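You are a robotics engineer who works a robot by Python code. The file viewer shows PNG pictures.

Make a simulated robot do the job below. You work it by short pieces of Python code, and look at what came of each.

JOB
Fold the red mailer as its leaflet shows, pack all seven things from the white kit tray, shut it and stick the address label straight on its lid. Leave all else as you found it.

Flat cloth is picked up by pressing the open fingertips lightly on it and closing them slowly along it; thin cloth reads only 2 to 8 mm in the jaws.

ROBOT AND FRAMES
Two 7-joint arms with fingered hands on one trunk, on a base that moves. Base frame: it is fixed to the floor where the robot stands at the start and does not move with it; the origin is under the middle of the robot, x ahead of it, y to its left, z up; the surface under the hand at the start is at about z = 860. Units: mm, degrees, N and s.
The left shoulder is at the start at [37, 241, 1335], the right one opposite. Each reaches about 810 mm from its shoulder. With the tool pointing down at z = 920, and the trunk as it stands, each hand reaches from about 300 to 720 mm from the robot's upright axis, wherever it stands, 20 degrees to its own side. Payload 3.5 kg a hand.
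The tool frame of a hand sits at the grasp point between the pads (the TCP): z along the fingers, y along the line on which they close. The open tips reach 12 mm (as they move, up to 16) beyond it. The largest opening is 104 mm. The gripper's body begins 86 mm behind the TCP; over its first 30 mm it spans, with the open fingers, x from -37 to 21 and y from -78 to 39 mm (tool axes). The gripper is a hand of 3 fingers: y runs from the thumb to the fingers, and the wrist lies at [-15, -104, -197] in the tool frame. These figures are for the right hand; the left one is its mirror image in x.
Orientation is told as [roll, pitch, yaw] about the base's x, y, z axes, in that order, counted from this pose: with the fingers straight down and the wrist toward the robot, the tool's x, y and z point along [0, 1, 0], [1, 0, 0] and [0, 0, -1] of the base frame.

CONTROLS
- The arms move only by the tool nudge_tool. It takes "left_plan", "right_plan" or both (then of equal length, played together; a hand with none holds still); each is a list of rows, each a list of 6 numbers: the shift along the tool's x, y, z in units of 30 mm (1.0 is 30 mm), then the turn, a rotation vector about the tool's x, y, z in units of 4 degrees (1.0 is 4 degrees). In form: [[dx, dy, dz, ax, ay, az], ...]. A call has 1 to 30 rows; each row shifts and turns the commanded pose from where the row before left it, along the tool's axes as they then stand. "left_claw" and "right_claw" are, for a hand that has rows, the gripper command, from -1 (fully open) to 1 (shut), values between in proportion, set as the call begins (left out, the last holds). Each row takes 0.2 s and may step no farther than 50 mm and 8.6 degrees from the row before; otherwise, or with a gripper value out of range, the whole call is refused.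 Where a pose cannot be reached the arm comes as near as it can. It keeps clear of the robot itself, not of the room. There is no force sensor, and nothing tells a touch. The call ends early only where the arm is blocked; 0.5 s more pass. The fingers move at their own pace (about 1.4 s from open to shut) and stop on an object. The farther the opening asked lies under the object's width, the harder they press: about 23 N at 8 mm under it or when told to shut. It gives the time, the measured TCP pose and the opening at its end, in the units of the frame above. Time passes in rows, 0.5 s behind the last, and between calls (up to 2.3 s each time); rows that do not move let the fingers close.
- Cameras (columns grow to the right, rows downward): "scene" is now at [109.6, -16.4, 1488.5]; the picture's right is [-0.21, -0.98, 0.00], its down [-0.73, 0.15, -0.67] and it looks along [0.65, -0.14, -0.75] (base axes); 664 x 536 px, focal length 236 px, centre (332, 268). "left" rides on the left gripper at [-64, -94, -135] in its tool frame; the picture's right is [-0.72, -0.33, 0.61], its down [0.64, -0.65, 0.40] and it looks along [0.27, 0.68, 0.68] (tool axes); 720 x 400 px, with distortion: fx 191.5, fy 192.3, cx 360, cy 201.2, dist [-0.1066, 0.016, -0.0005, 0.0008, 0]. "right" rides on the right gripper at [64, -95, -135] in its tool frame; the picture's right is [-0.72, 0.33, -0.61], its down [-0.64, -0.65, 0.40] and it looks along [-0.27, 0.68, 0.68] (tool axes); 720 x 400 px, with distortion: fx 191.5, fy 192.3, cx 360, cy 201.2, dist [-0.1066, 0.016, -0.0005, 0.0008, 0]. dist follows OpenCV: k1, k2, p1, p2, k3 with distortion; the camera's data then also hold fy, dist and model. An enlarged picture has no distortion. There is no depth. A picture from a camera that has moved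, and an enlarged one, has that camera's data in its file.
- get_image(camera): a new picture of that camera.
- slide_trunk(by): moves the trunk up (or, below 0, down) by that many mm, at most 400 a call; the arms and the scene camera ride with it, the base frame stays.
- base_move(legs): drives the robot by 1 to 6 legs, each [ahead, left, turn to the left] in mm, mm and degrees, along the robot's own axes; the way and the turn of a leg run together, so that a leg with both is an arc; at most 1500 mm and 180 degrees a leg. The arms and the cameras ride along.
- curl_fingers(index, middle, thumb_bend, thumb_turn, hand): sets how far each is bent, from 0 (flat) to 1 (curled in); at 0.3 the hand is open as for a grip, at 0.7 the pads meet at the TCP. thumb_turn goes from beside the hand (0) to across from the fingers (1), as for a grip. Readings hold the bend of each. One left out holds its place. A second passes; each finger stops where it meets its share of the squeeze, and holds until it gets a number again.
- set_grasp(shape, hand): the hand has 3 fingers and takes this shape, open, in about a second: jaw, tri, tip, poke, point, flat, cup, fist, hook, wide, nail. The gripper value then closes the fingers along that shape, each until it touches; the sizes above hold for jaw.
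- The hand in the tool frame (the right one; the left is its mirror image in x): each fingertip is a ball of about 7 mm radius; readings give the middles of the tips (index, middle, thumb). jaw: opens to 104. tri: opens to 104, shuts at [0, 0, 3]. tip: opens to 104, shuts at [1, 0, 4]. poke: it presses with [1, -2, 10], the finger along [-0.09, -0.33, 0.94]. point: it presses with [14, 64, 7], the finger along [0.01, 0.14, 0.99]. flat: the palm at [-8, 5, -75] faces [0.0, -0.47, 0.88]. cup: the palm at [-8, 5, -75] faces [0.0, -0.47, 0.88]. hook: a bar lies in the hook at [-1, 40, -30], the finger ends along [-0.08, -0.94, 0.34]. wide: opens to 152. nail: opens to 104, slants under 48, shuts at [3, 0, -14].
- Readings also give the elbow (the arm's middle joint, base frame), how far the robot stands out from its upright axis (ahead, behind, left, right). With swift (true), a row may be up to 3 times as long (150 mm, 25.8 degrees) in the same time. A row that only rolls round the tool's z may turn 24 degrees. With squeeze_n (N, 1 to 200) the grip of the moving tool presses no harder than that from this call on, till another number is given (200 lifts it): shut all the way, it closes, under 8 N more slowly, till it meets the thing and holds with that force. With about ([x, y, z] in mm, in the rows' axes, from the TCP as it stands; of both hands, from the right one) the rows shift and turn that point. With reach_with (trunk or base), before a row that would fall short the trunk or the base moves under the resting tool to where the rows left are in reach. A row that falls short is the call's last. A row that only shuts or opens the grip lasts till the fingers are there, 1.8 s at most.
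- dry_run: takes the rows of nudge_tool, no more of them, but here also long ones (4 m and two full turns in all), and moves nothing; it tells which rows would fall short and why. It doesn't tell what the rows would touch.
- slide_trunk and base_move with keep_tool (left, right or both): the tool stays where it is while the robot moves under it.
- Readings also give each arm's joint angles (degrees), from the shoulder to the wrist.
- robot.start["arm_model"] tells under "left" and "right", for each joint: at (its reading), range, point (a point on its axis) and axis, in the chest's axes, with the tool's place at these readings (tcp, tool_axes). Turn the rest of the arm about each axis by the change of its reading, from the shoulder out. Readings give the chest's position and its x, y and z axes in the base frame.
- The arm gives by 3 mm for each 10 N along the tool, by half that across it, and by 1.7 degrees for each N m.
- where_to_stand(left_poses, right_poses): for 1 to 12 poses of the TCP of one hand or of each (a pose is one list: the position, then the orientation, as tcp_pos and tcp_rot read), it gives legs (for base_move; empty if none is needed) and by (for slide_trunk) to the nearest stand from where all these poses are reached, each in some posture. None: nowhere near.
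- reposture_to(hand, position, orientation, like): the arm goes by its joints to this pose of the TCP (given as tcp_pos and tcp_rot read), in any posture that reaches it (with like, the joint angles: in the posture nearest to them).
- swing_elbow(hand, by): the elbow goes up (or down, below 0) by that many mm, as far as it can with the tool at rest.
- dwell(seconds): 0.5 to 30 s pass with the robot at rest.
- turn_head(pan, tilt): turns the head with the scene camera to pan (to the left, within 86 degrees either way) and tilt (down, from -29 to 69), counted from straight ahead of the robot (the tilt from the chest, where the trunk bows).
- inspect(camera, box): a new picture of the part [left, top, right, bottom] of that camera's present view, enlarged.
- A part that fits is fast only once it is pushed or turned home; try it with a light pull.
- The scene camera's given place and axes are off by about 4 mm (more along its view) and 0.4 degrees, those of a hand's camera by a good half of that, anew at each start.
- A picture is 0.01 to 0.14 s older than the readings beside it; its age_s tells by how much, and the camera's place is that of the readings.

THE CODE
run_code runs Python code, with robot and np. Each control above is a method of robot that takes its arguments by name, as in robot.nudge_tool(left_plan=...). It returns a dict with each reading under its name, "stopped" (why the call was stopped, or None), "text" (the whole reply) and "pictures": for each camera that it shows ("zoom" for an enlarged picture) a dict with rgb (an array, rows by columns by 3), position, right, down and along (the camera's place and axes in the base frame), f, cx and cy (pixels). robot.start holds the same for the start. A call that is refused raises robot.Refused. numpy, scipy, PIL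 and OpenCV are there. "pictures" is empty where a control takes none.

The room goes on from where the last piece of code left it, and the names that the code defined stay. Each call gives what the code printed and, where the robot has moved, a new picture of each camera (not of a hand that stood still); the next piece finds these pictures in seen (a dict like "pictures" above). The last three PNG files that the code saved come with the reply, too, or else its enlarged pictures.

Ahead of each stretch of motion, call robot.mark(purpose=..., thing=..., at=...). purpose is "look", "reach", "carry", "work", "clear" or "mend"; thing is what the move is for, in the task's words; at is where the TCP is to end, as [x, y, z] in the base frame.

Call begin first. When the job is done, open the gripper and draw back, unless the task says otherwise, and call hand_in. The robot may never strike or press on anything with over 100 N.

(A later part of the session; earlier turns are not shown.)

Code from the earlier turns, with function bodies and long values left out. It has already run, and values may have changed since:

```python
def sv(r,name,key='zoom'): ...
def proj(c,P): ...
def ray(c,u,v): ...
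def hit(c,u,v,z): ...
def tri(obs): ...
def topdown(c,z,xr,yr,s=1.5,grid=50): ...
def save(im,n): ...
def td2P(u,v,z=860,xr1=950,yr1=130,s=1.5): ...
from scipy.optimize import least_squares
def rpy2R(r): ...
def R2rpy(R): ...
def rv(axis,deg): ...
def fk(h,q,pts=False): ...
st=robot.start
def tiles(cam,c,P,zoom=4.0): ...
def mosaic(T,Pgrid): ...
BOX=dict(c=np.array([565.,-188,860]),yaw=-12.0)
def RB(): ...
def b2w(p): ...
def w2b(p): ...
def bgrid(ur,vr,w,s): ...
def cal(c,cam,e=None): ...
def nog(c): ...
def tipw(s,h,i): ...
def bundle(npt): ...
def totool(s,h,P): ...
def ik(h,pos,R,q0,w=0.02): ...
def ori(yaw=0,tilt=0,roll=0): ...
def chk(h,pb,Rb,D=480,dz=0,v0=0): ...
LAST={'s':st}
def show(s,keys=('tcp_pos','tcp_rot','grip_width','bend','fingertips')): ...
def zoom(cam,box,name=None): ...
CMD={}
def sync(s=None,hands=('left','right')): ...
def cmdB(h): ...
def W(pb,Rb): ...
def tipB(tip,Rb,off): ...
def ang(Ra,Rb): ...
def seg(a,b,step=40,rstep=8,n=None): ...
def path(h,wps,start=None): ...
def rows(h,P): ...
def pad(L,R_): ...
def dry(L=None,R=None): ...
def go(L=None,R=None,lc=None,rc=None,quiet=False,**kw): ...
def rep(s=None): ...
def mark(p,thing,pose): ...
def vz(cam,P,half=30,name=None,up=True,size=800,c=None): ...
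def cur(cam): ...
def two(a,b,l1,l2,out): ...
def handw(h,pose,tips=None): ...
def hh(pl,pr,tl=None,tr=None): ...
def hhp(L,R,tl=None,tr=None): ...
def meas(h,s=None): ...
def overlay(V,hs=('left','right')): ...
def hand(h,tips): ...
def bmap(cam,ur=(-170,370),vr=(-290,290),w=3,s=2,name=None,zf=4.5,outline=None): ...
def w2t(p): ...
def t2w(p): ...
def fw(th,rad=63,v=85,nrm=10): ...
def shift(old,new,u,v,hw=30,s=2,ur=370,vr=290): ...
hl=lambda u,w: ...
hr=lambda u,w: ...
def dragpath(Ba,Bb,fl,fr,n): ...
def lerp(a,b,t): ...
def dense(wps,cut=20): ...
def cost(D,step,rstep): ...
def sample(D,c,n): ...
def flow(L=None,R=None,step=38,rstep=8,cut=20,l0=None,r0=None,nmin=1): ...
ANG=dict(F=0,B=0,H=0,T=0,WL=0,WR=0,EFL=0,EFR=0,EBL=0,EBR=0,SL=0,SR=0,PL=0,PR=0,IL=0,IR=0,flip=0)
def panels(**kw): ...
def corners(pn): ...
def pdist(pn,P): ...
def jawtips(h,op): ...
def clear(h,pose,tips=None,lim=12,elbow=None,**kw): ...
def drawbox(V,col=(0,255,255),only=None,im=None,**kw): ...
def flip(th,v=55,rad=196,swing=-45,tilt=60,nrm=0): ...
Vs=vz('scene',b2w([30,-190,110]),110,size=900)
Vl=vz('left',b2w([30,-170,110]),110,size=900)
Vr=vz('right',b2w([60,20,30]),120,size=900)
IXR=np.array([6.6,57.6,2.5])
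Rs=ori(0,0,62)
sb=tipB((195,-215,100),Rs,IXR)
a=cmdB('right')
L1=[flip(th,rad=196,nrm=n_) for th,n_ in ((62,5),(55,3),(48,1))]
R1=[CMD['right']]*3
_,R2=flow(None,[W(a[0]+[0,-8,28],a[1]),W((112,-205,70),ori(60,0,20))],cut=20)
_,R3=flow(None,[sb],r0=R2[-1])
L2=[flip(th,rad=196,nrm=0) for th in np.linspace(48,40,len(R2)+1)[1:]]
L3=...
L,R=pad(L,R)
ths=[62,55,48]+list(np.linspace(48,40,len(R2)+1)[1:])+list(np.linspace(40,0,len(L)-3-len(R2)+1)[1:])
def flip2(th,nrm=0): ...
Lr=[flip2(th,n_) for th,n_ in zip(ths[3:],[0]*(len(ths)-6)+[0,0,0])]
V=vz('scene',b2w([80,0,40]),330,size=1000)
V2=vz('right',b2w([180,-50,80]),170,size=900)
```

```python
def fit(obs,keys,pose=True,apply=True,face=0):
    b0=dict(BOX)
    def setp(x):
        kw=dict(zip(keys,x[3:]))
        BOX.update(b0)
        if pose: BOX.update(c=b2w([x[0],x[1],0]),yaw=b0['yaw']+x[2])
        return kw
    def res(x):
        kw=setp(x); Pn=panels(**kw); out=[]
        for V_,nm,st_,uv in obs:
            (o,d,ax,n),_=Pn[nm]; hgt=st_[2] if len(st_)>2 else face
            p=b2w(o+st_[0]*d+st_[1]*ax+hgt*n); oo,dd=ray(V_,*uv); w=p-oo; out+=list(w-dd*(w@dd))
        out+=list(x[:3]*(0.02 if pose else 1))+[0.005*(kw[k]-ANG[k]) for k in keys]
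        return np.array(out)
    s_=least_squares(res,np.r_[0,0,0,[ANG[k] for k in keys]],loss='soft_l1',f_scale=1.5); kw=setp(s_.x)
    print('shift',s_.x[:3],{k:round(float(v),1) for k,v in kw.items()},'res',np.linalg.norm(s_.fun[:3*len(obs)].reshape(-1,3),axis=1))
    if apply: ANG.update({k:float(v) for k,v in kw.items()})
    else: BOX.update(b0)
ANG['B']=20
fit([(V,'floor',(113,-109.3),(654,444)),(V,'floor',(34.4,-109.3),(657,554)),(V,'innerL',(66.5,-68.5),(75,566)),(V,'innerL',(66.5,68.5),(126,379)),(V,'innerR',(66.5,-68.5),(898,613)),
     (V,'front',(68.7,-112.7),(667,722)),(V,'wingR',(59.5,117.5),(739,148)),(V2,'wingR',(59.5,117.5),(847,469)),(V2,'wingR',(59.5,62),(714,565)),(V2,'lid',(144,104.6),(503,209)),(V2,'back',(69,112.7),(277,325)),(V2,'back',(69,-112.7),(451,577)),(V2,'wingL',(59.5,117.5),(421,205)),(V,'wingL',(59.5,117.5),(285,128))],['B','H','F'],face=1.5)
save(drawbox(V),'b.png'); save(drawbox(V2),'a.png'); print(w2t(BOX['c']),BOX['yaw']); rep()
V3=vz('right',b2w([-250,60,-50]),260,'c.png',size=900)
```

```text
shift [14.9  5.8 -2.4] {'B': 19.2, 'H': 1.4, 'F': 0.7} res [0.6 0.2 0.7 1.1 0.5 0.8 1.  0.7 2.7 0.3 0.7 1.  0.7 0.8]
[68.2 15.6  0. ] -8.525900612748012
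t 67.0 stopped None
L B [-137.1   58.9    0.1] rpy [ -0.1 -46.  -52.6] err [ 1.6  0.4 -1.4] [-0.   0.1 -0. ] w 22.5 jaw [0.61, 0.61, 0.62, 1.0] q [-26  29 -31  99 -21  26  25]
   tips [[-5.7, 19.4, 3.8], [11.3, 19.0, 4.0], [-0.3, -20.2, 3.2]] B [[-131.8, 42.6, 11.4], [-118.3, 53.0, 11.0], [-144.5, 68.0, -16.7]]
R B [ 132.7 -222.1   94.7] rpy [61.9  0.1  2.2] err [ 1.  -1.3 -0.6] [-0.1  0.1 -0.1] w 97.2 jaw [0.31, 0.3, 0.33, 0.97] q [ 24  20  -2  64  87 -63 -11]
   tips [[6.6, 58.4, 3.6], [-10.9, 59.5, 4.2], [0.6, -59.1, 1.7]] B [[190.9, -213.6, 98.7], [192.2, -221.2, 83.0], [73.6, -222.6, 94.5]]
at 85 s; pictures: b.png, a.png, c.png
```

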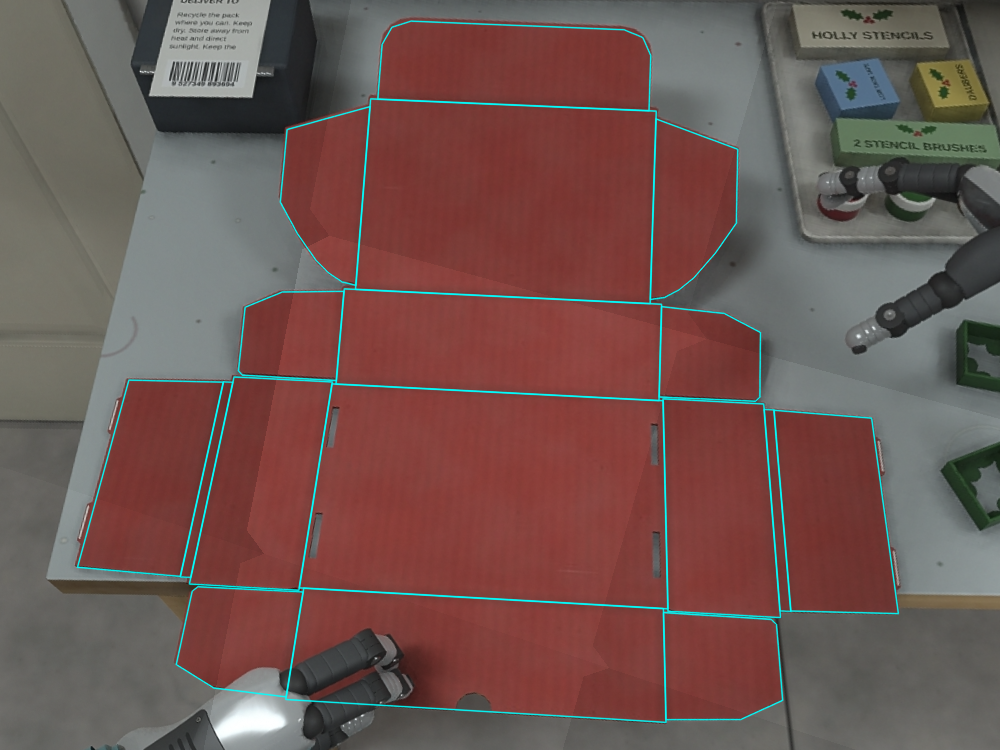

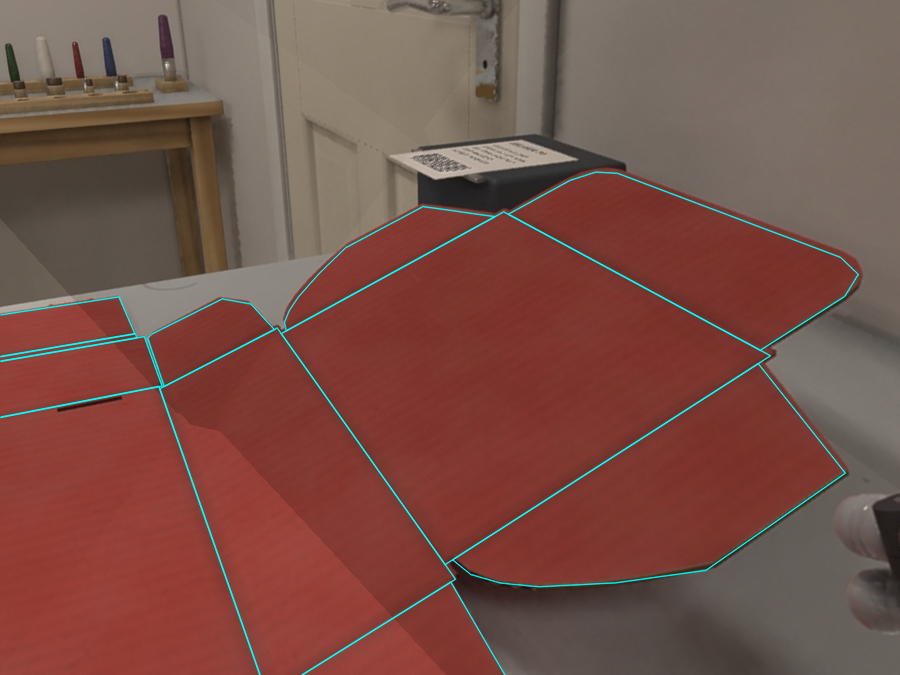

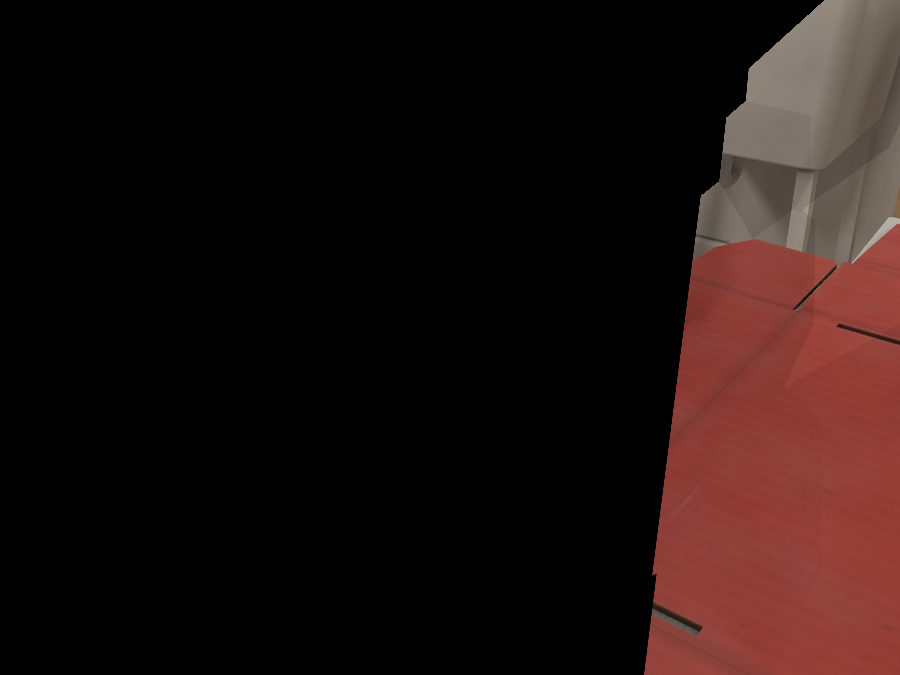

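```python
TO={h:np.array(st[h+'_fingertips']) for h in ('left','right')}   # open jaw
def presspose(h,uv,Rb,depth,tips=None,top=3):
    tips=TO[h] if tips is None else np.array(tips); bot=(tips@Rb.T)[:,2]-[7.3,7.3,8.3]
    return W((uv[0],uv[1],top-bot.min()-depth),Rb),bot-bot.min()
RLp=ori(-88,3.3,46); pL,db=presspose('left',(0,-5),RLp,4); print(db)
def lidpt(B,H,r,v,off):
    (o,d,ax,n),_=panels(B=B,H=H)['lid']; return o+d*r+ax*v-n*off
def Hof(B): return 1.4+22*np.clip((B-19)/40,0,1)
def contact(h,mk,tips,names,lo=-10,hi=70,**kw):
    "smallest offset at which hand pose mk(offset) is just clear of the named panels"
    Pn=panels(**kw)
    for off in np.arange(hi,lo,-1.0):
        nm,P,r=handw(h,mk(off),tips); Pb=w2b(P)
        if min((pdist(Pn[k],Pb)-r).min() for k in names)<0: return off+1
    return lo
Rpeg=lambda B: ori(0,0,np.interp(B,[19,60,100,135],[70,72,75,72]))
PR={}
for B in (19,25,35,45,55,65,75,85,95,105,115,122,128,133):
    H=Hof(B); kw=dict(B=B,H=H,WR=(H-1.4)*.6); vt=np.interp(B,[19,60],[-122,-112])
    mk=lambda off: tipB(lidpt(B,H,100,vt,off),Rpeg(B),IXR)
    off=contact('right',mk,TO['right'],['lid','wingR'],hi=34,**kw); PR[B]=mk(off)
    print(B,off,lidpt(B,H,100,vt,off),clear('right',PR[B],TO['right'],lim=9,**kw),{k:v for k,v in clear('left',pL,TO['left'],lim=12,**kw).items() if 'floor' not in k and 'table' not in k},hh(pL,PR[B],TO['left'],TO['right']))
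```

```text
[ 0.  11.9  0.2]
19 33.0 [ 244.2 -122.    27.9] {'back:thumbtip': 3.7, 'earBR:thumb': -4.6, 'earBR:thumbtip': -8.4, 'wingR:index': 0.7, 'table:middletip': 3.5} {} (117.5, 'middletip', 'thumbtip')
25 32.0 [ 239.  -120.5   52.4] {'wingR:index': 0.6} {} (115.1, 'middletip', 'thumbtip')
35 31.0 [ 222.7 -118.1   90.2] {'wingR:index': 0.3} {} (114.5, 'middletip', 'thumbtip')
45 29.0 [ 196.8 -115.7  123.3] {'wingR:index': 0.1, 'wingR:middle': 8.2} {} (116.0, 'middle', 'thumbtip')
55 24.0 [ 160.5 -113.2  149.4] {'wingR:index': 0.0, 'wingR:middle': 3.9} {} (116.4, 'middle', 'thumbtip')
65 20.0 [ 125.7 -112.   163.4] {'wingR:index': 0.4, 'wingR:middle': 1.0} {} (111.0, 'palm', 'thumbtip')
75 19.0 [  95.8 -112.   169.9] {'wingR:index': 3.1, 'wingR:middle': 0.1} {} (103.0, 'palm', 'thumbtip')
85 20.0 [  67.2 -112.   171.4] {'wingR:index': 8.1, 'wingR:middle': 0.8, 'wingR:middletip': 8.6} {} (99.1, 'palm', 'thumbtip')
95 19.0 [  36.9 -112.   167.2] {'lid:middletip': 6.9, 'wingR:middle': 0.0, 'wingR:middletip': 4.8} {} (98.4, 'palm', 'thumbtip')
105 18.0 [   7.9 -112.   157.7] {'lid:middletip': 4.6, 'wingR:middle': 0.1, 'wingR:middletip': 1.3} {} (101.9, 'palm', 'thumbtip')
115 19.0 [ -17.6 -112.   144.6] {'lid:middletip': 4.2, 'wingR:middle': 2.3, 'wingR:middletip': 0.1} {'lid:wrist': 10.8, 'lid:flange': 7.0, 'tuck:wrist': -7.9, 'tuck:flange': 6.4} (88.1, 'middle', 'middletip')
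122 21.0 [ -33.2 -112.   134.1] {'lid:middletip': 4.7, 'wingR:middle': 4.9, 'wingR:middletip': 0.8} {'lid:wrist': -5.6, 'lid:flange': -18.3, 'lid:palm': -0.6, 'tuck:wrist': -37.9, 'tuck:flange': -20.0, 'tuck:palm': 4.7, 'wingL:wrist': 0.1, 'wingL:flange': -1.7} (80.7, 'middle', 'middletip')
128 22.0 [ -46.  -112.   123.1] {'lid:middletip': 4.8, 'wingR:middle': 5.6, 'wingR:middletip': 0.8} {'lid:wrist': -10.2, 'lid:flange': -34.6, 'lid:palm': -20.5, 'lid:middle': 8.2, 'lid:thumb': 10.4, 'tuck:wrist': -46.1, 'tuck:flange': -42.0, 'tuck:palm': -6.4, 'wingL:wrist': -4.2, 'wingL:flange': -9.0} (75.8, 'middle', 'middletip')
133 22.0 [ -56.1 -112.   112.2] {'lid:middletip': 4.6, 'wingR:middle': 5.5, 'wingR:middletip': 0.1} {'lid:wrist': -5.6, 'lid:flange': -25.2, 'lid:palm': -21.9, 'lid:bracket': 4.9, 'lid:middle': -4.2, 'lid:thumb': -3.9, 'tuck:wrist': -26.2, 'tuck:flange': -25.8, 'tuck:palm': -9.6, 'tuck:bracket': 2.2, 'wingL:wrist': -0.6, 'wingL:flange': -6.2} (73.1, 'middle', 'middletip')
at 85 s; pictures: none, as the robot has not moved
```

```python
def level(h,mk,tips=None,pair=(0,2)):
    tips=TO[h] if tips is None else np.array(tips)
    ts=np.arange(-25,25,.1); e=[abs(np.diff(((tips@mk(t).T)[:,2]-[7.3,7.3,8.3])[list(pair)])[0]) for t in ts]; return mk(ts[int(np.argmin(e))])
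kw=dict(B=135,H=23,WR=12,T=0)
for yaw in (-90,-75,-60):
  for lean in (60,68,74):
    Rb=level('left',lambda t:ori(yaw,t,lean)); p,db=presspose('left',(-15,5),Rb,3)
    c=clear('left',p,TO['left'],lim=14,**kw)
    print(yaw,lean,{k:v for k,v in c.items() if 'tip' not in k and 'table' not in k},w2b(handw('left',p,TO['left'])[1][[0,10]]).round(0).tolist())
Rpeg=lambda B: rv([0,1,0],np.interp(B,[19,70],[24,0]))@ori(0,0,np.interp(B,[19,60,100,135],[74,74,75,72]))
for B in (19,25,35):
    H=Hof(B); kw=dict(B=B,H=H,WR=(H-1.4)*.6); vt=np.interp(B,[19,60],[-122,-112])
    mk=lambda off: tipB(lidpt(B,H,100,vt,off),Rpeg(B),IXR)
    off=contact('right',mk,TO['right'],['lid','wingR'],hi=38,**kw); PR[B]=mk(off)
    print(B,off,lidpt(B,H,100,vt,off),clear('right',PR[B],TO['right'],lim=12,**kw),w2b(handw('right',PR[B],TO['right'])[1][0]))
```

```text
-90 60 {'floor:index': 4.1, 'floor:thumb': 6.5, 'front:cam': 2.3, 'lid:wrist': 9.4, 'lid:flange': -14.5, 'lid:palm': -9.1, 'tuck:wrist': -21.6, 'tuck:flange': -28.4, 'tuck:palm': -9.1, 'earFL:cam': 2.8, 'wingL:flange': -7.5} [[-168.0, 128.0, 118.0], [-161.0, 120.0, 20.0]]
-90 68 {'floor:index': 2.0, 'floor:thumb': 3.7, 'front:cam': -4.5, 'front:bracket': 9.8, 'front:index': 12.7, 'lid:flange': -0.4, 'lid:palm': 8.2, 'tuck:wrist': -3.5, 'tuck:flange': -7.8, 'tuck:palm': 8.2, 'earFL:cam': -6.9, 'earFL:bracket': 7.1, 'wingL:flange': 3.4} [[-177.0, 136.0, 93.0], [-156.0, 125.0, -3.0]]
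-90 74 {'floor:index': 0.2, 'floor:thumb': 1.5, 'front:cam': 4.9, 'front:bracket': 1.0, 'front:index': 7.1, 'front:thumb': 10.1, 'lid:flange': 10.6, 'tuck:flange': 7.8, 'earFL:cam': -1.8, 'earFL:bracket': -2.1, 'wingL:flange': 13.0} [[-177.0, 146.0, 74.0], [-147.0, 132.0, -19.0]]
-75 60 {'floor:index': 4.1, 'floor:thumb': 6.5, 'lid:flange': 4.4, 'lid:palm': -3.2, 'lid:middle': 12.1, 'tuck:wrist': -26.4, 'tuck:flange': -21.3, 'tuck:palm': -5.1} [[-195.0, 84.0, 118.0], [-185.0, 78.0, 20.0]]
-75 68 {'floor:index': 2.0, 'floor:thumb': 3.7, 'front:thumb': 12.2, 'lid:palm': 13.1, 'tuck:wrist': -4.7, 'tuck:flange': -0.2, 'tuck:palm': 12.7} [[-205.0, 89.0, 93.0], [-182.0, 84.0, -3.0]]
-75 74 {'floor:index': 0.2, 'floor:thumb': 1.5, 'front:index': 8.7, 'front:thumb': 7.1, 'tuck:wrist': 12.4} [[-208.0, 99.0, 74.0], [-175.0, 93.0, -19.0]]
-60 60 {'floor:index': 4.1, 'floor:thumb': 6.5, 'lid:flange': 13.8, 'lid:palm': -3.4, 'lid:middle': 8.6, 'tuck:wrist': -12.9, 'tuck:flange': -17.8, 'tuck:palm': -3.9} [[-209.0, 35.0, 118.0], [-199.0, 31.0, 20.0]]
-60 68 {'floor:index': 2.0, 'floor:thumb': 3.7, 'front:thumb': 11.2, 'lid:palm': 11.0, 'tuck:wrist': 6.7, 'tuck:flange': 3.6, 'tuck:palm': 13.1} [[-220.0, 37.0, 93.0], [-197.0, 38.0, -3.0]]
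-60 74 {'floor:index': 0.2, 'floor:thumb': 1.5, 'front:index': 10.6, 'front:thumb': 6.3} [[-226.0, 46.0, 74.0], [-193.0, 49.0, -19.0]]
19 32.0 [ 243.9 -122.    28.8] {'wingR:index': 0.8, 'wingR:middle': 11.6, 'table:middletip': 5.3} [ 110.2 -319.7  125.8]
25 30.0 [ 238.  -120.5   54.1] {'wingR:index': 0.5, 'wingR:middle': 9.4} [  99.7 -318.3  144.4]
35 26.0 [ 219.2 -118.1   93.7] {'wingR:index': 0.2, 'wingR:middle': 5.5} [  73.9 -315.8  172.4]
at 85 s; pictures: none, as the robot has not moved
```

```python
RLp=level('left',lambda t:ori(-74,t,68)); pL,db=presspose('left',(-8,5),RLp,3.5); pL0=(pL[0]+[0,0,25],pL[1])
PR={}
for B in (19,24,31,39,47,55,63,71,79,87,95,103,111,118,124,129,133):
    H=Hof(B); kw=dict(B=B,H=H,WR=(H-1.4)*.6); vt=np.interp(B,[19,60],[-122,-112]); rr=np.interp(B,[19,60],[92,98])
    mk=lambda off: tipB(lidpt(B,H,rr,vt,off),Rpeg(B),IXR)
    off=contact('right',mk,TO['right'],['lid','wingR'],hi=38,**kw); PR[B]=mk(off)
Rin0=(PR[19][0]+RB()@[0,-55,0],PR[19][1])
a=cmdB('left')
L,R=flow([W(a[0]+[-18,6,8],a[1]),W(a[0]+[-14,2,50],a[1]),pL0],[Rin0],cut=12)
L2,R2=flow([pL],[PR[19]],l0=L[-1],r0=R[-1],step=14)
for p in L: print(clear('left',p,jawtips('left',50),lim=3),end='')
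print()
for p in R+R2: print(clear('right',p,TO['right'],lim=3),end='')
t=dry(L+L2+[pL]*3,R+R2+[PR[47],PR[95],PR[133]])
print([round(ang(a_[1],b_[1]),1) for a_,b_ in zip(list(PR.values()),list(PR.values())[1:])],[round(np.linalg.norm(a_[0]-b_[0])) for a_,b_ in zip(list(PR.values()),list(PR.values())[1:])])
```

```text
{}{}{}{}{}{}{}{}{}{}{}
{}{}{}{}{}{}{}{}{}{}{'table:middletip': 2.5}{'table:middletip': 2.5}{'table:middletip': 2.5}{'table:middletip': 2.5}{'wingR:index': 1.4, 'table:middletip': 2.5}right hand would fall short: row 10, 11, 12, 13, 14, 16 (row 10: the arm is stretched; short by 6.0 mm and 2.0 degrees; another posture of the arm reaches the last pose; with reach_with the robot looks for a place from which the rows are in reach)
left fingertips at the last pose, as now bent (base frame): [[462.0, -156.0, 865.0], [469.0, -156.0, 881.0], [464.0, -117.0, 869.0]]
right fingertips at the last pose, as now bent (base frame): [[399.0, -247.0, 969.0], [399.0, -252.0, 953.0], [283.0, -233.0, 964.0]]
[np.float64(2.4), np.float64(3.3), np.float64(3.8), np.float64(3.8), np.float64(3.8), np.float64(3.8), np.float64(3.3), np.float64(0.2), np.float64(0.2), np.float64(0.2), np.float64(0.1), np.float64(0.7), np.float64(0.6), np.float64(0.5), np.float64(0.4), np.float64(0.3)] [19, 26, 30, 30, 32, 29, 23, 22, 23, 23, 24, 23, 20, 17, 14, 12]
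at 88 s; pictures: scene
```

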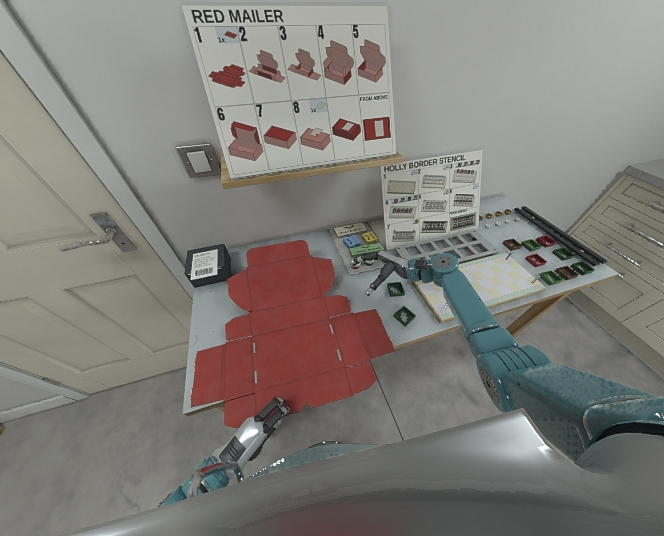

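```python
Rpeg=lambda B: rv([0,0,1],np.interp(B,[19,60,95],[-22,-14,0]))@rv([0,1,0],np.interp(B,[19,70],[26,0]))@ori(0,0,np.interp(B,[19,60,100,135],[74,74,72,70]))
PR={}
for B in (19,24,31,39,47,55,63,71,79,87,95,103,111,118,124,129,133):
    H=Hof(B); kw=dict(B=B,H=H,WR=(H-1.4)*.6); vt=np.interp(B,[19,60],[-124,-114]); rr=np.interp(B,[19,60],[100,100])
    mk=lambda off: tipB(lidpt(B,H,rr,vt,off),Rpeg(B),IXR)
    off=contact('right',mk,TO['right'],['lid','wingR'],hi=32,**kw); PR[B]=mk(off); print(B,off,clear('right',PR[B],TO['right'],lim=6,**kw),hh(pL,PR[B],TO['left'],TO['right']))
Rin0=(PR[19][0]+RB()@[-5,-52,2],PR[19][1])
L,R=flow([W(a[0]+[-18,6,8],a[1]),W(a[0]+[-14,2,50],a[1]),pL0],[Rin0],cut=12)
L2,R2=flow([pL],[PR[19]],l0=L[-1],r0=R[-1],step=14)
for p in R+R2: print(clear('right',p,TO['right'],lim=4),end='')
t=dry(L[::2]+L2[::2]+[pL]*17,R[::2]+R2[::2]+list(PR.values()))
```

```text
19 33.0 {'wingR:index': -4.7, 'wingR:middle': -0.3, 'table:middletip': 4.6} (133.4, 'middletip', 'thumbtip')
24 33.0 {'wingR:index': -4.7, 'wingR:middle': -2.3} (133.7, 'middletip', 'thumbtip')
31 33.0 {'wingR:index': -5.1, 'wingR:middle': -4.2} (133.6, 'middletip', 'thumbtip')
39 33.0 {'wingR:index': -6.5, 'wingR:middle': -5.4} (133.0, 'middletip', 'thumbtip')
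47 33.0 {'wingR:index': -7.4, 'wingR:middle': -5.6} (132.0, 'middletip', 'thumbtip')
55 33.0 {'wingR:index': -3.7, 'wingR:middle': -4.6} (130.2, 'middle', 'thumbtip')
63 33.0 {'wingR:index': -0.4, 'wingR:middle': -2.2} (126.3, 'middle', 'thumbtip')
71 32.0 {'wingR:index': 4.0, 'wingR:middle': 0.5} (123.9, 'middle', 'thumbtip')
79 27.0 {'wingR:middle': 0.6} (122.3, 'palm', 'thumbtip')
87 22.0 {'wingR:middle': 0.9} (116.1, 'palm', 'thumbtip')
95 18.0 {'wingR:middle': 0.5, 'wingR:middletip': 4.5} (113.1, 'palm', 'thumbtip')
103 17.0 {'wingR:middle': 0.7, 'wingR:middletip': 1.5} (109.0, 'palm', 'thumbtip')
111 18.0 {'wingR:middle': 2.6, 'wingR:middletip': 0.7} (107.0, 'middle', 'middletip')
118 19.0 {'wingR:middle': 4.5, 'wingR:middletip': 0.3} (98.6, 'middle', 'middletip')
124 20.0 {'wingR:middle': 5.0, 'wingR:middletip': 0.2} (91.1, 'middle', 'middletip')
129 21.0 {'wingR:middle': 5.8, 'wingR:middletip': 0.4} (85.6, 'middle', 'middletip')
133 22.0 {'wingR:middletip': 0.8} (81.8, 'middle', 'middletip')
{}{}{}{}{}{}{}{}{}{}{}{}{}{'wingR:index': 3.7}{'wingR:index': -4.2, 'wingR:middle': 0.1}every row is in reach
left fingertips at the last pose, as now bent (base frame): [[463.0, -156.0, 865.0], [469.0, -156.0, 881.0], [464.0, -117.0, 869.0]]
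right fingertips at the last pose, as now bent (base frame): [[397.0, -249.0, 970.0], [397.0, -254.0, 954.0], [280.0, -235.0, 965.0]]
at 90 s; pictures: scene
```

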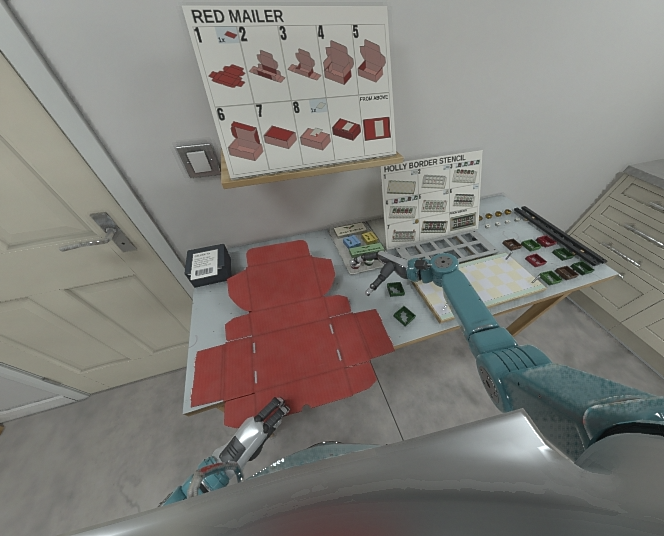

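```python
mark('reach','red mailer back wall',PR[19])
s=go(L+L2,R+R2,lc=-1,rc=-1)
mark('work','red mailer back wall',PR[87])
s=go(None,[PR[B] for B in (24,31,39,47,55,63,71,79,87)])
V=vz('scene',b2w([20,0,100]),330,size=1000); save(drawbox(V,B=87,H=23,WR=13),'b.png'); V2=vz('right',b2w([50,-50,110]),170,size=900); save(drawbox(V2,B=87,H=23,WR=13),'a.png')
```

```text
t 94.3 stopped None
L B [-8.   5.2 13.1] rpy [ 68.2  -3.1 -81.7] err [-0.   0.2  1.9] [-0.1 -0.  -0.2] w 102.8 jaw [0.32, 0.3, 0.29, 0.98] q [-11  12 -44  96 -77 -17   6]
   tips [[-5.1, 55.5, 3.7], [11.1, 59.2, 3.7], [2.5, -60.0, 1.5]] B [[1.6, -49.7, 10.0], [8.0, -51.7, 25.2], [-14.4, 65.0, 11.6]]
R B [ 193.1 -108.8   47.2] rpy [ 74.   25.7 -21.9] err [ 0.8 -1.2 -0.9] [-0.1 -0.3  0.1] w 97.2 jaw [0.31, 0.3, 0.33, 0.97] q [ 25   7 -13  58  69 -36  34]
   tips [[6.0, 58.9, 2.9], [-10.9, 59.5, 4.2], [0.6, -59.1, 1.7]] B [[246.0, -125.3, 26.1], [238.6, -125.9, 10.9], [144.4, -87.3, 72.9]]
t 97.0 stopped None
L B [-8.6  5.  12.5] rpy [ 68.2  -3.  -81.9] err [-0.6 -0.   1.3] [ 0.   0.  -0.4] w 102.8 jaw [0.31, 0.3, 0.29, 0.96] q [-10  12 -44  96 -77 -17   6]
   tips [[-6.6, 55.8, 4.7], [11.1, 59.2, 3.7], [-0.1, -59.8, 1.5]] B [[1.3, -50.3, 7.6], [7.2, -52.0, 24.5], [-15.7, 64.2, 8.7]]
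R B [   5.4 -117.2  164.3] rpy [72.6 -0.1 -3.3] err [ 0.  -2.1 -1.9] [-0.1 -0.1 -0.1] w 100.9 jaw [0.37, 0.3, 0.3, 0.97] q [ -5  34 -17 112  86 -30  21]
   tips [[7.0, 47.5, 5.6], [-10.9, 59.5, 4.2], [0.6, -59.1, 1.7]] B [[53.2, -112.5, 169.4], [64.9, -119.9, 152.7], [-53.5, -112.1, 164.3]]
at 97 s; pictures: scene, right, left, b.png, a.png
```

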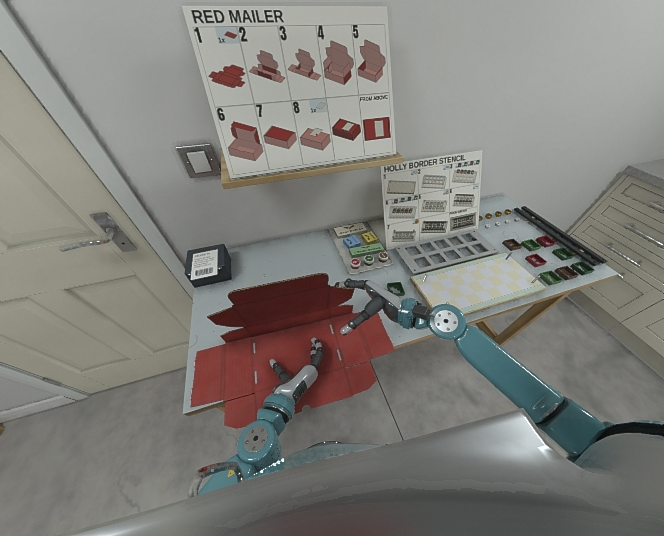

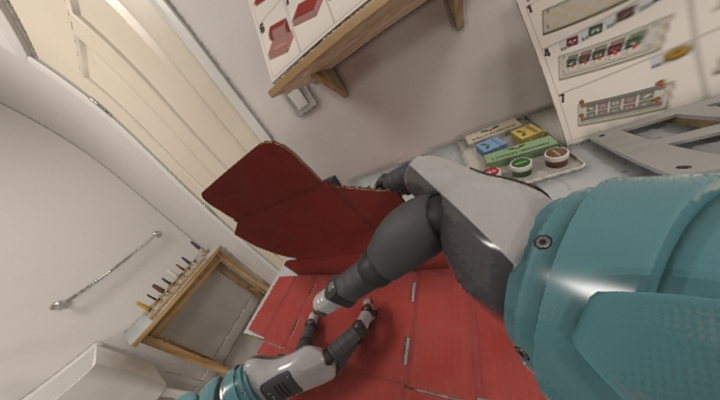

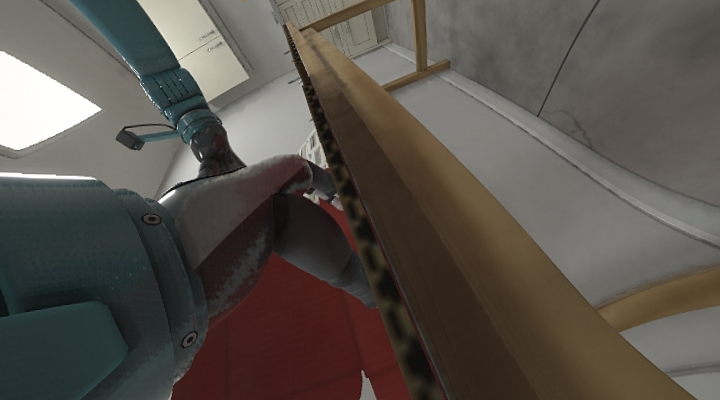

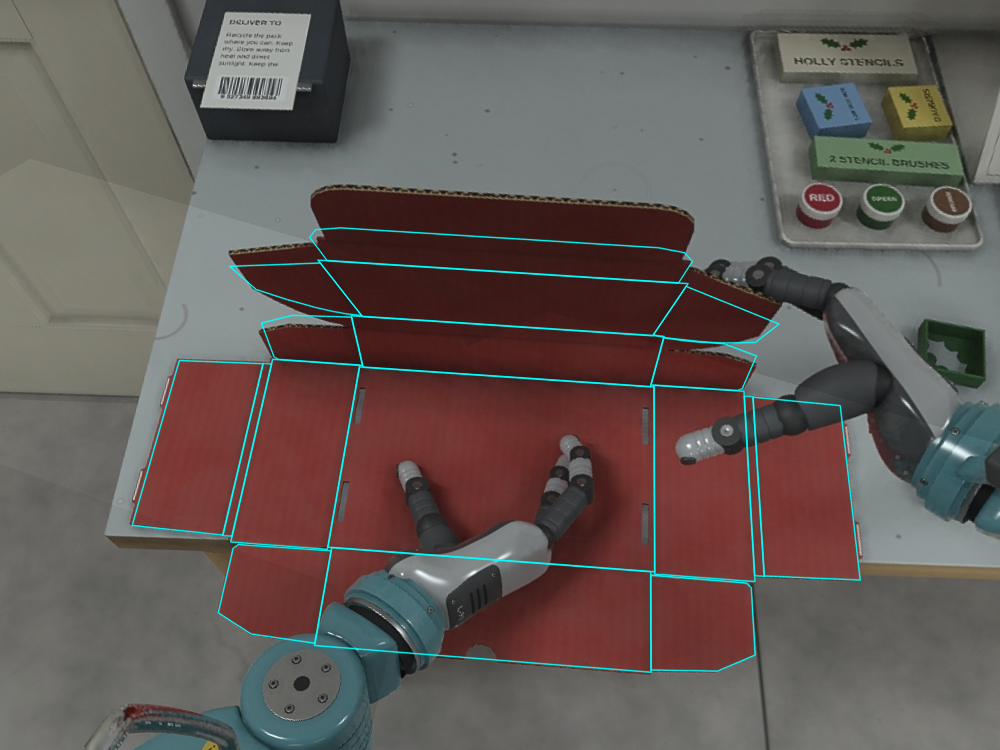

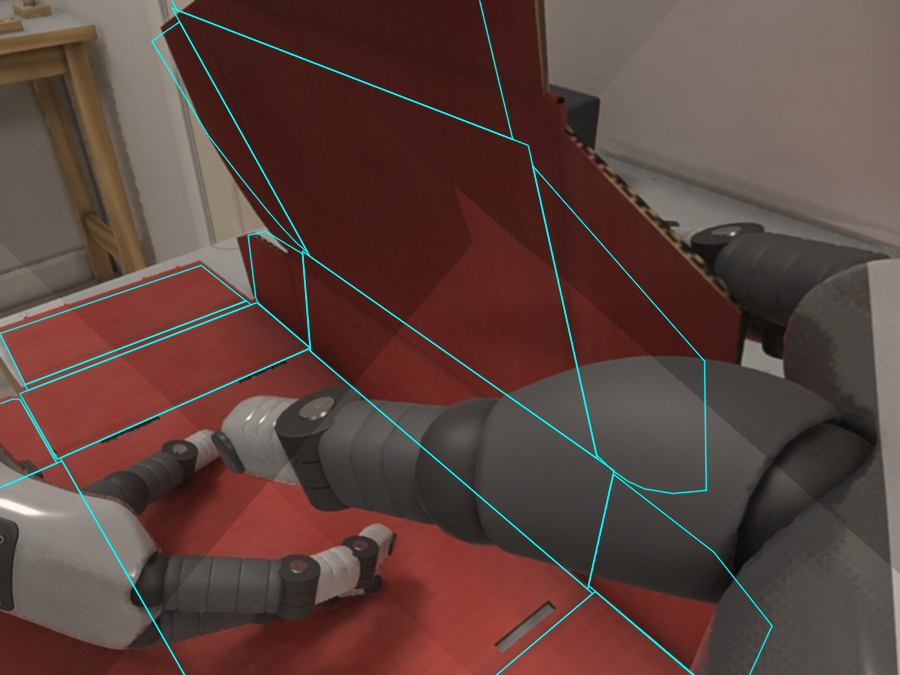

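```python
ANG.update(B=92,H=12,WR=10)
fit([(V,'wingL',(59.5,117.5),(230,254)),(V,'wingR',(59.5,117.5),(781,303)),(V,'earBL',(69.5,52),(262,331)),(V,'earBR',(69.5,52),(755,363)),(V2,'earBL',(69.5,52),(238,238)),(V2,'wingL',(59.5,117.5),(162,27)),(V2,'lid',(144,-104.6),(560,100)),(V2,'wingR',(59.5,117.5),(742,310)),(V,'tuck',(62.5,79),(345,186)),(V,'tuck',(62.5,-79),(660,204)),
 (V,'innerL',(66.5,-68.5),(132,525)),(V,'innerR',(66.5,-68.5),(859,579))],['B','H','WR','T'])
save(drawbox(V),'b.png'); save(drawbox(V2),'a.png')
```

```text
shift [0.2 0.1 0.1] {'B': 94.7, 'H': 7.2, 'WR': 9.4, 'T': -0.9} res [1.1 0.6 2.3 0.9 0.4 0.9 2.9 1.4 0.5 0.3 0.2 0.5]
at 97 s; pictures: b.png, a.png
```

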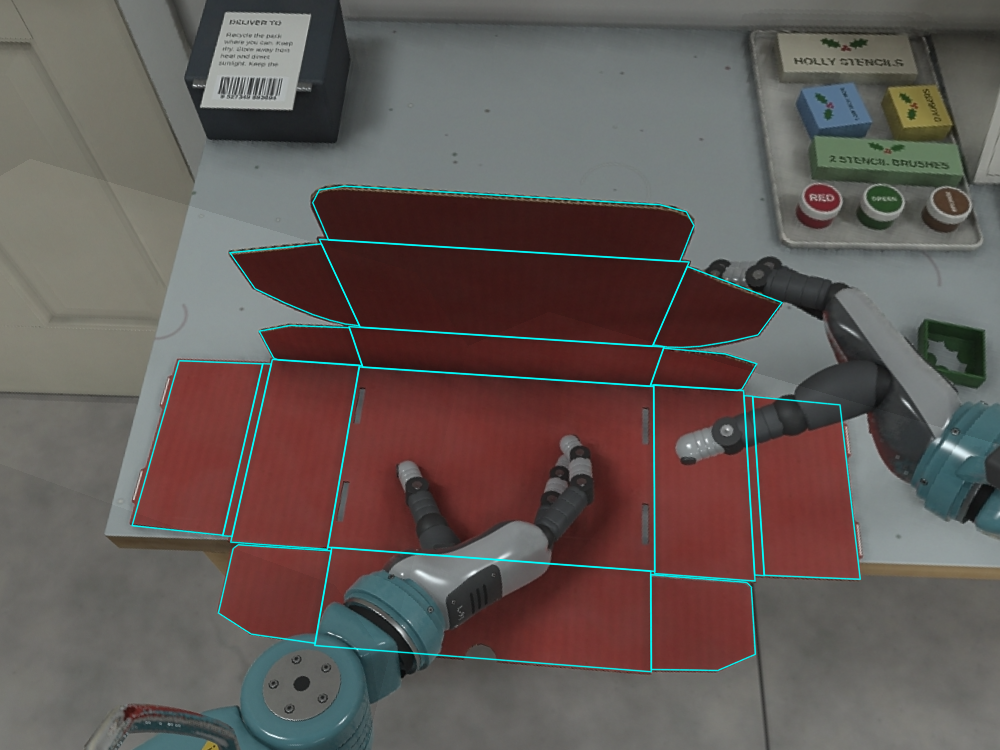

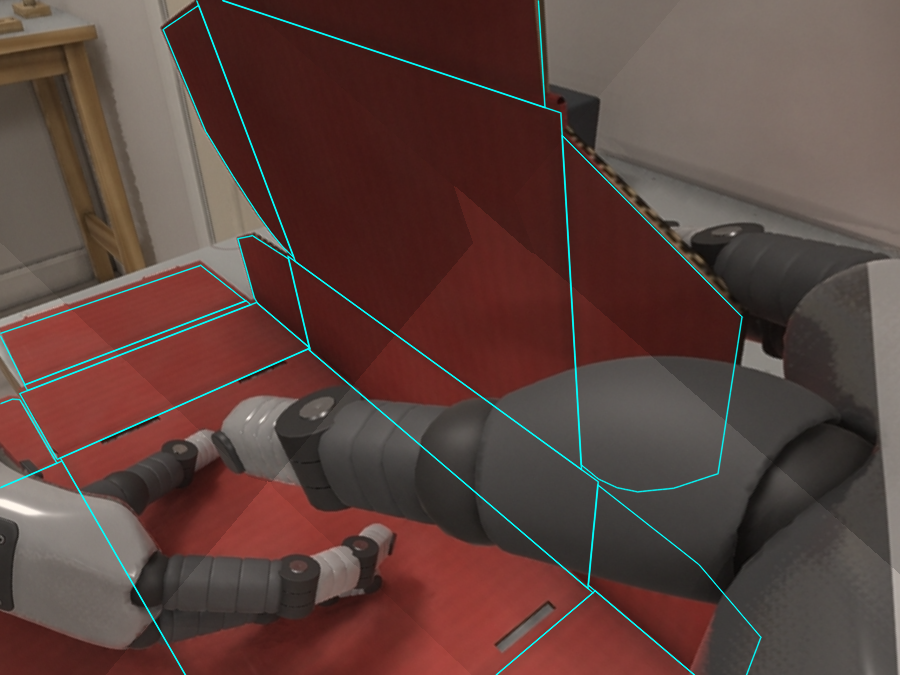

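```python
Rpeg2=lambda B: ori(0,0,np.interp(B,[95,130],[72.5,70]))
def pegpose(B,H=7,WR=9,back=0):
    kw=dict(B=B,H=H,WR=WR); mk=lambda off: tipB(lidpt(B,H,100,-113,off),Rpeg2(B),IXR)
    return mk(contact('right',mk,TO['right'],['lid','wingR'],hi=32,**kw)+back)
print(clear('left',meas('left'),B=130,H=7,lim=25))
R=[pegpose(B) for B in (101,108,115,121,126,129)]
s=go([(pL[0]-[0,0,1.5],pL[1])],R)
V=vz('scene',b2w([0,0,100]),300,size=1000); save(drawbox(V,B=129),'b.png')
LAST['s']=robot.dwell(seconds=1.5)
s=go(None,[pegpose(B,0,0) for B in (124,116,107,98,90,83,78)])
V2=vz('scene',b2w([20,0,100]),300,size=1000); save(drawbox(V2,B=85,H=1,WR=0),'a.png')
```

```text
{'floor:index': 2.1, 'floor:indextip': -2.7, 'floor:middle': 19.4, 'floor:middletip': 14.2, 'floor:thumb': 4.2, 'floor:thumbtip': -2.9, 'front:palm': 25.0, 'front:cam': 11.3, 'front:index': 18.1, 'front:thumb': 14.4, 'earFL:cam': 23.8, 'table:thumbtip': 0.1}
t 98.8 stopped None
L B [-9.2  6.7 11.6] rpy [ 68.5  -2.6 -81.7] err [-1.1  1.8  1.9] [ 0.5 -0.2 -0. ] w 100.2 jaw [0.3, 0.3, 0.32, 0.97] q [-10  12 -45  96 -76 -18   6]
   tips [[-6.5, 58.7, 2.3], [11.1, 59.2, 3.7], [0.2, -58.9, 2.7]] B [[-0.9, -51.6, 7.4], [6.7, -50.3, 23.2], [-15.2, 65.3, 8.1]]
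R B [ -86.7 -118.4  133.2] rpy [70.  -0.1  0.2] err [-0.7 -0.8  0.3] [-0.1 -0.1  0.2] w 103.7 jaw [0.3, 0.29, 0.3, 0.97] q [-22  37 -13 120  94 -28   4]
   tips [[5.7, 58.6, 3.2], [-11.1, 59.7, 4.1], [0.6, -59.1, 1.7]] B [[-28.1, -113.2, 137.6], [-27.0, -118.1, 121.5], [-145.8, -116.8, 133.1]]
t 102.1 stopped None
L B [-7.2  3.2 12.7] rpy [ 68.5  -2.9 -82. ] err [ 1.  -1.7  3. ] [ 0.2 -0.3 -0.3] w 95.7 jaw [0.36, 0.3, 0.34, 0.99] q [-10  12 -45  96 -77 -18   7]
   tips [[-5.1, 50.4, 4.2], [11.1, 59.2, 3.7], [0.4, -59.6, 1.8]] B [[1.9, -46.7, 9.0], [8.5, -53.8, 24.7], [-13.7, 62.4, 9.4]]
R B [  83.7 -118.5  153.8] rpy [72.3  0.   0. ] err [ 0.2 -1.1 -0.6] [-0.2 -0.   0. ] w 103.9 jaw [0.3, 0.3, 0.3, 0.97] q [ 13  28 -21  93  94 -39  12]
   tips [[5.8, 59.0, 3.0], [-11.1, 59.6, 4.1], [0.0, -58.2, 1.0]] B [[142.7, -113.8, 158.4], [143.3, -117.9, 142.0], [25.5, -117.6, 153.5]]
at 102 s; pictures: scene, right, b.png, a.png
```

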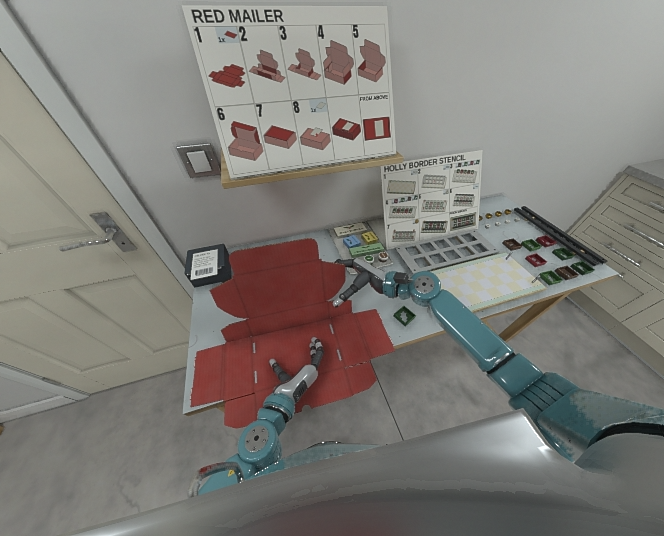

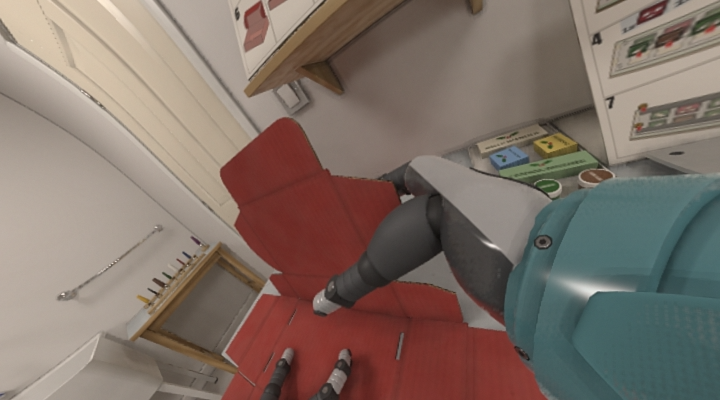

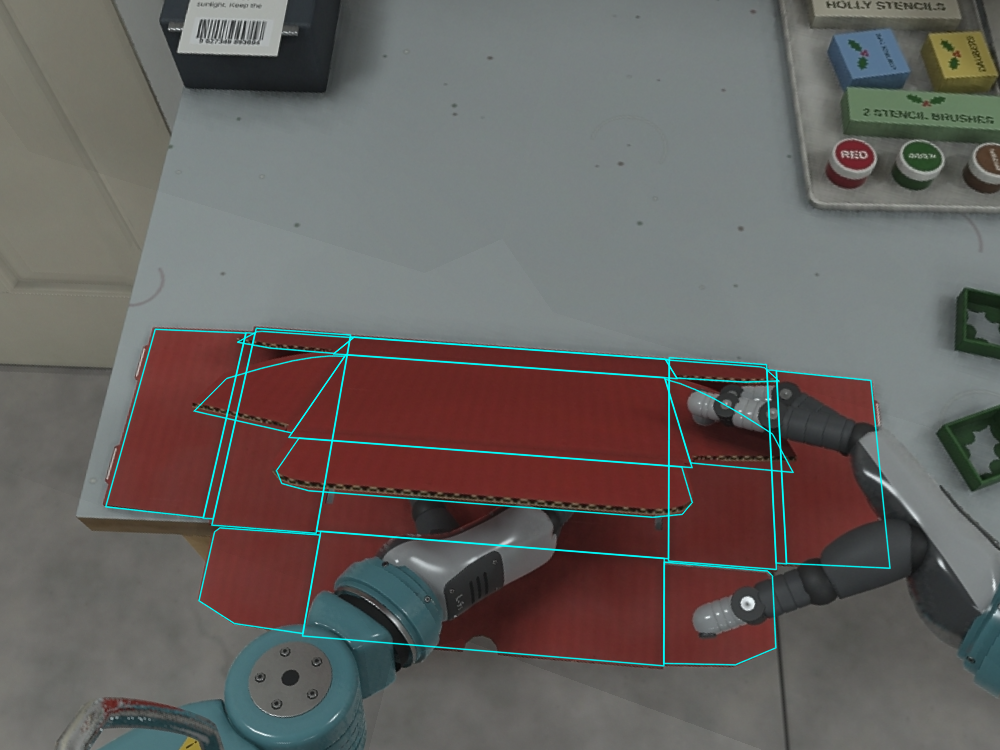

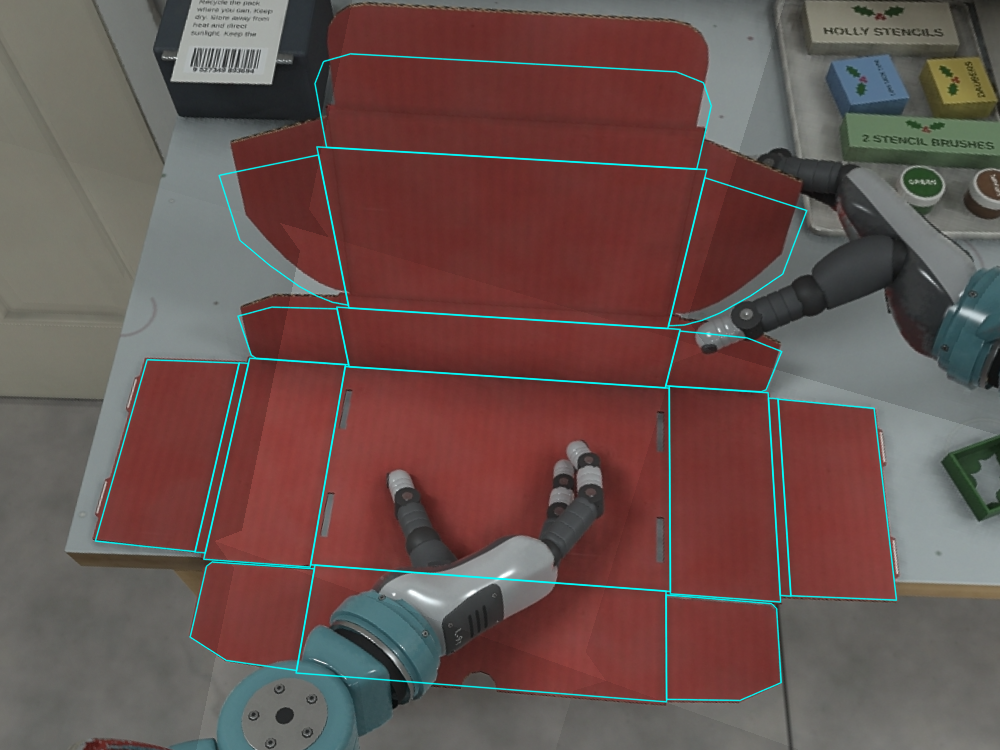

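```python
ANG.update(B=76,H=1,WR=0,T=0)
fit([(V2,'wingL',(59.5,117.5),(231,141)),(V2,'wingR',(59.5,117.5),(801,180)),(V2,'earBL',(69.5,52),(241,304)),(V2,'lid',(144,-104.6),(704,127)),(V2,'lid',(144,104.6),(323,105)),(V2,'tuck',(62.5,79),(362,3)),(V2,'back',(69,112.7),(338,292)),
 (V2,'innerL',(66.5,-68.5),(95,541)),(V2,'innerR',(66.5,-68.5),(896,600))],['B','H','WR'])
print(clear('right',meas('right'),lim=15))
P=tipw(LAST['s'],'right',0)+RB()@[-10,-30,0]
V=vz('right',P,60,'a.png'); V=vz('scene',P,60,'b.png')
```

```text
shift [0.  0.4 0. ] {'B': 73.7, 'H': 3.8, 'WR': 6.6} res [0.6 0.6 0.7 1.  2.4 0.7 0.8 0.5 0.6]
{'wingR:index': -2.3, 'wingR:middle': 3.1}
at 102 s; pictures: a.png, b.png
```

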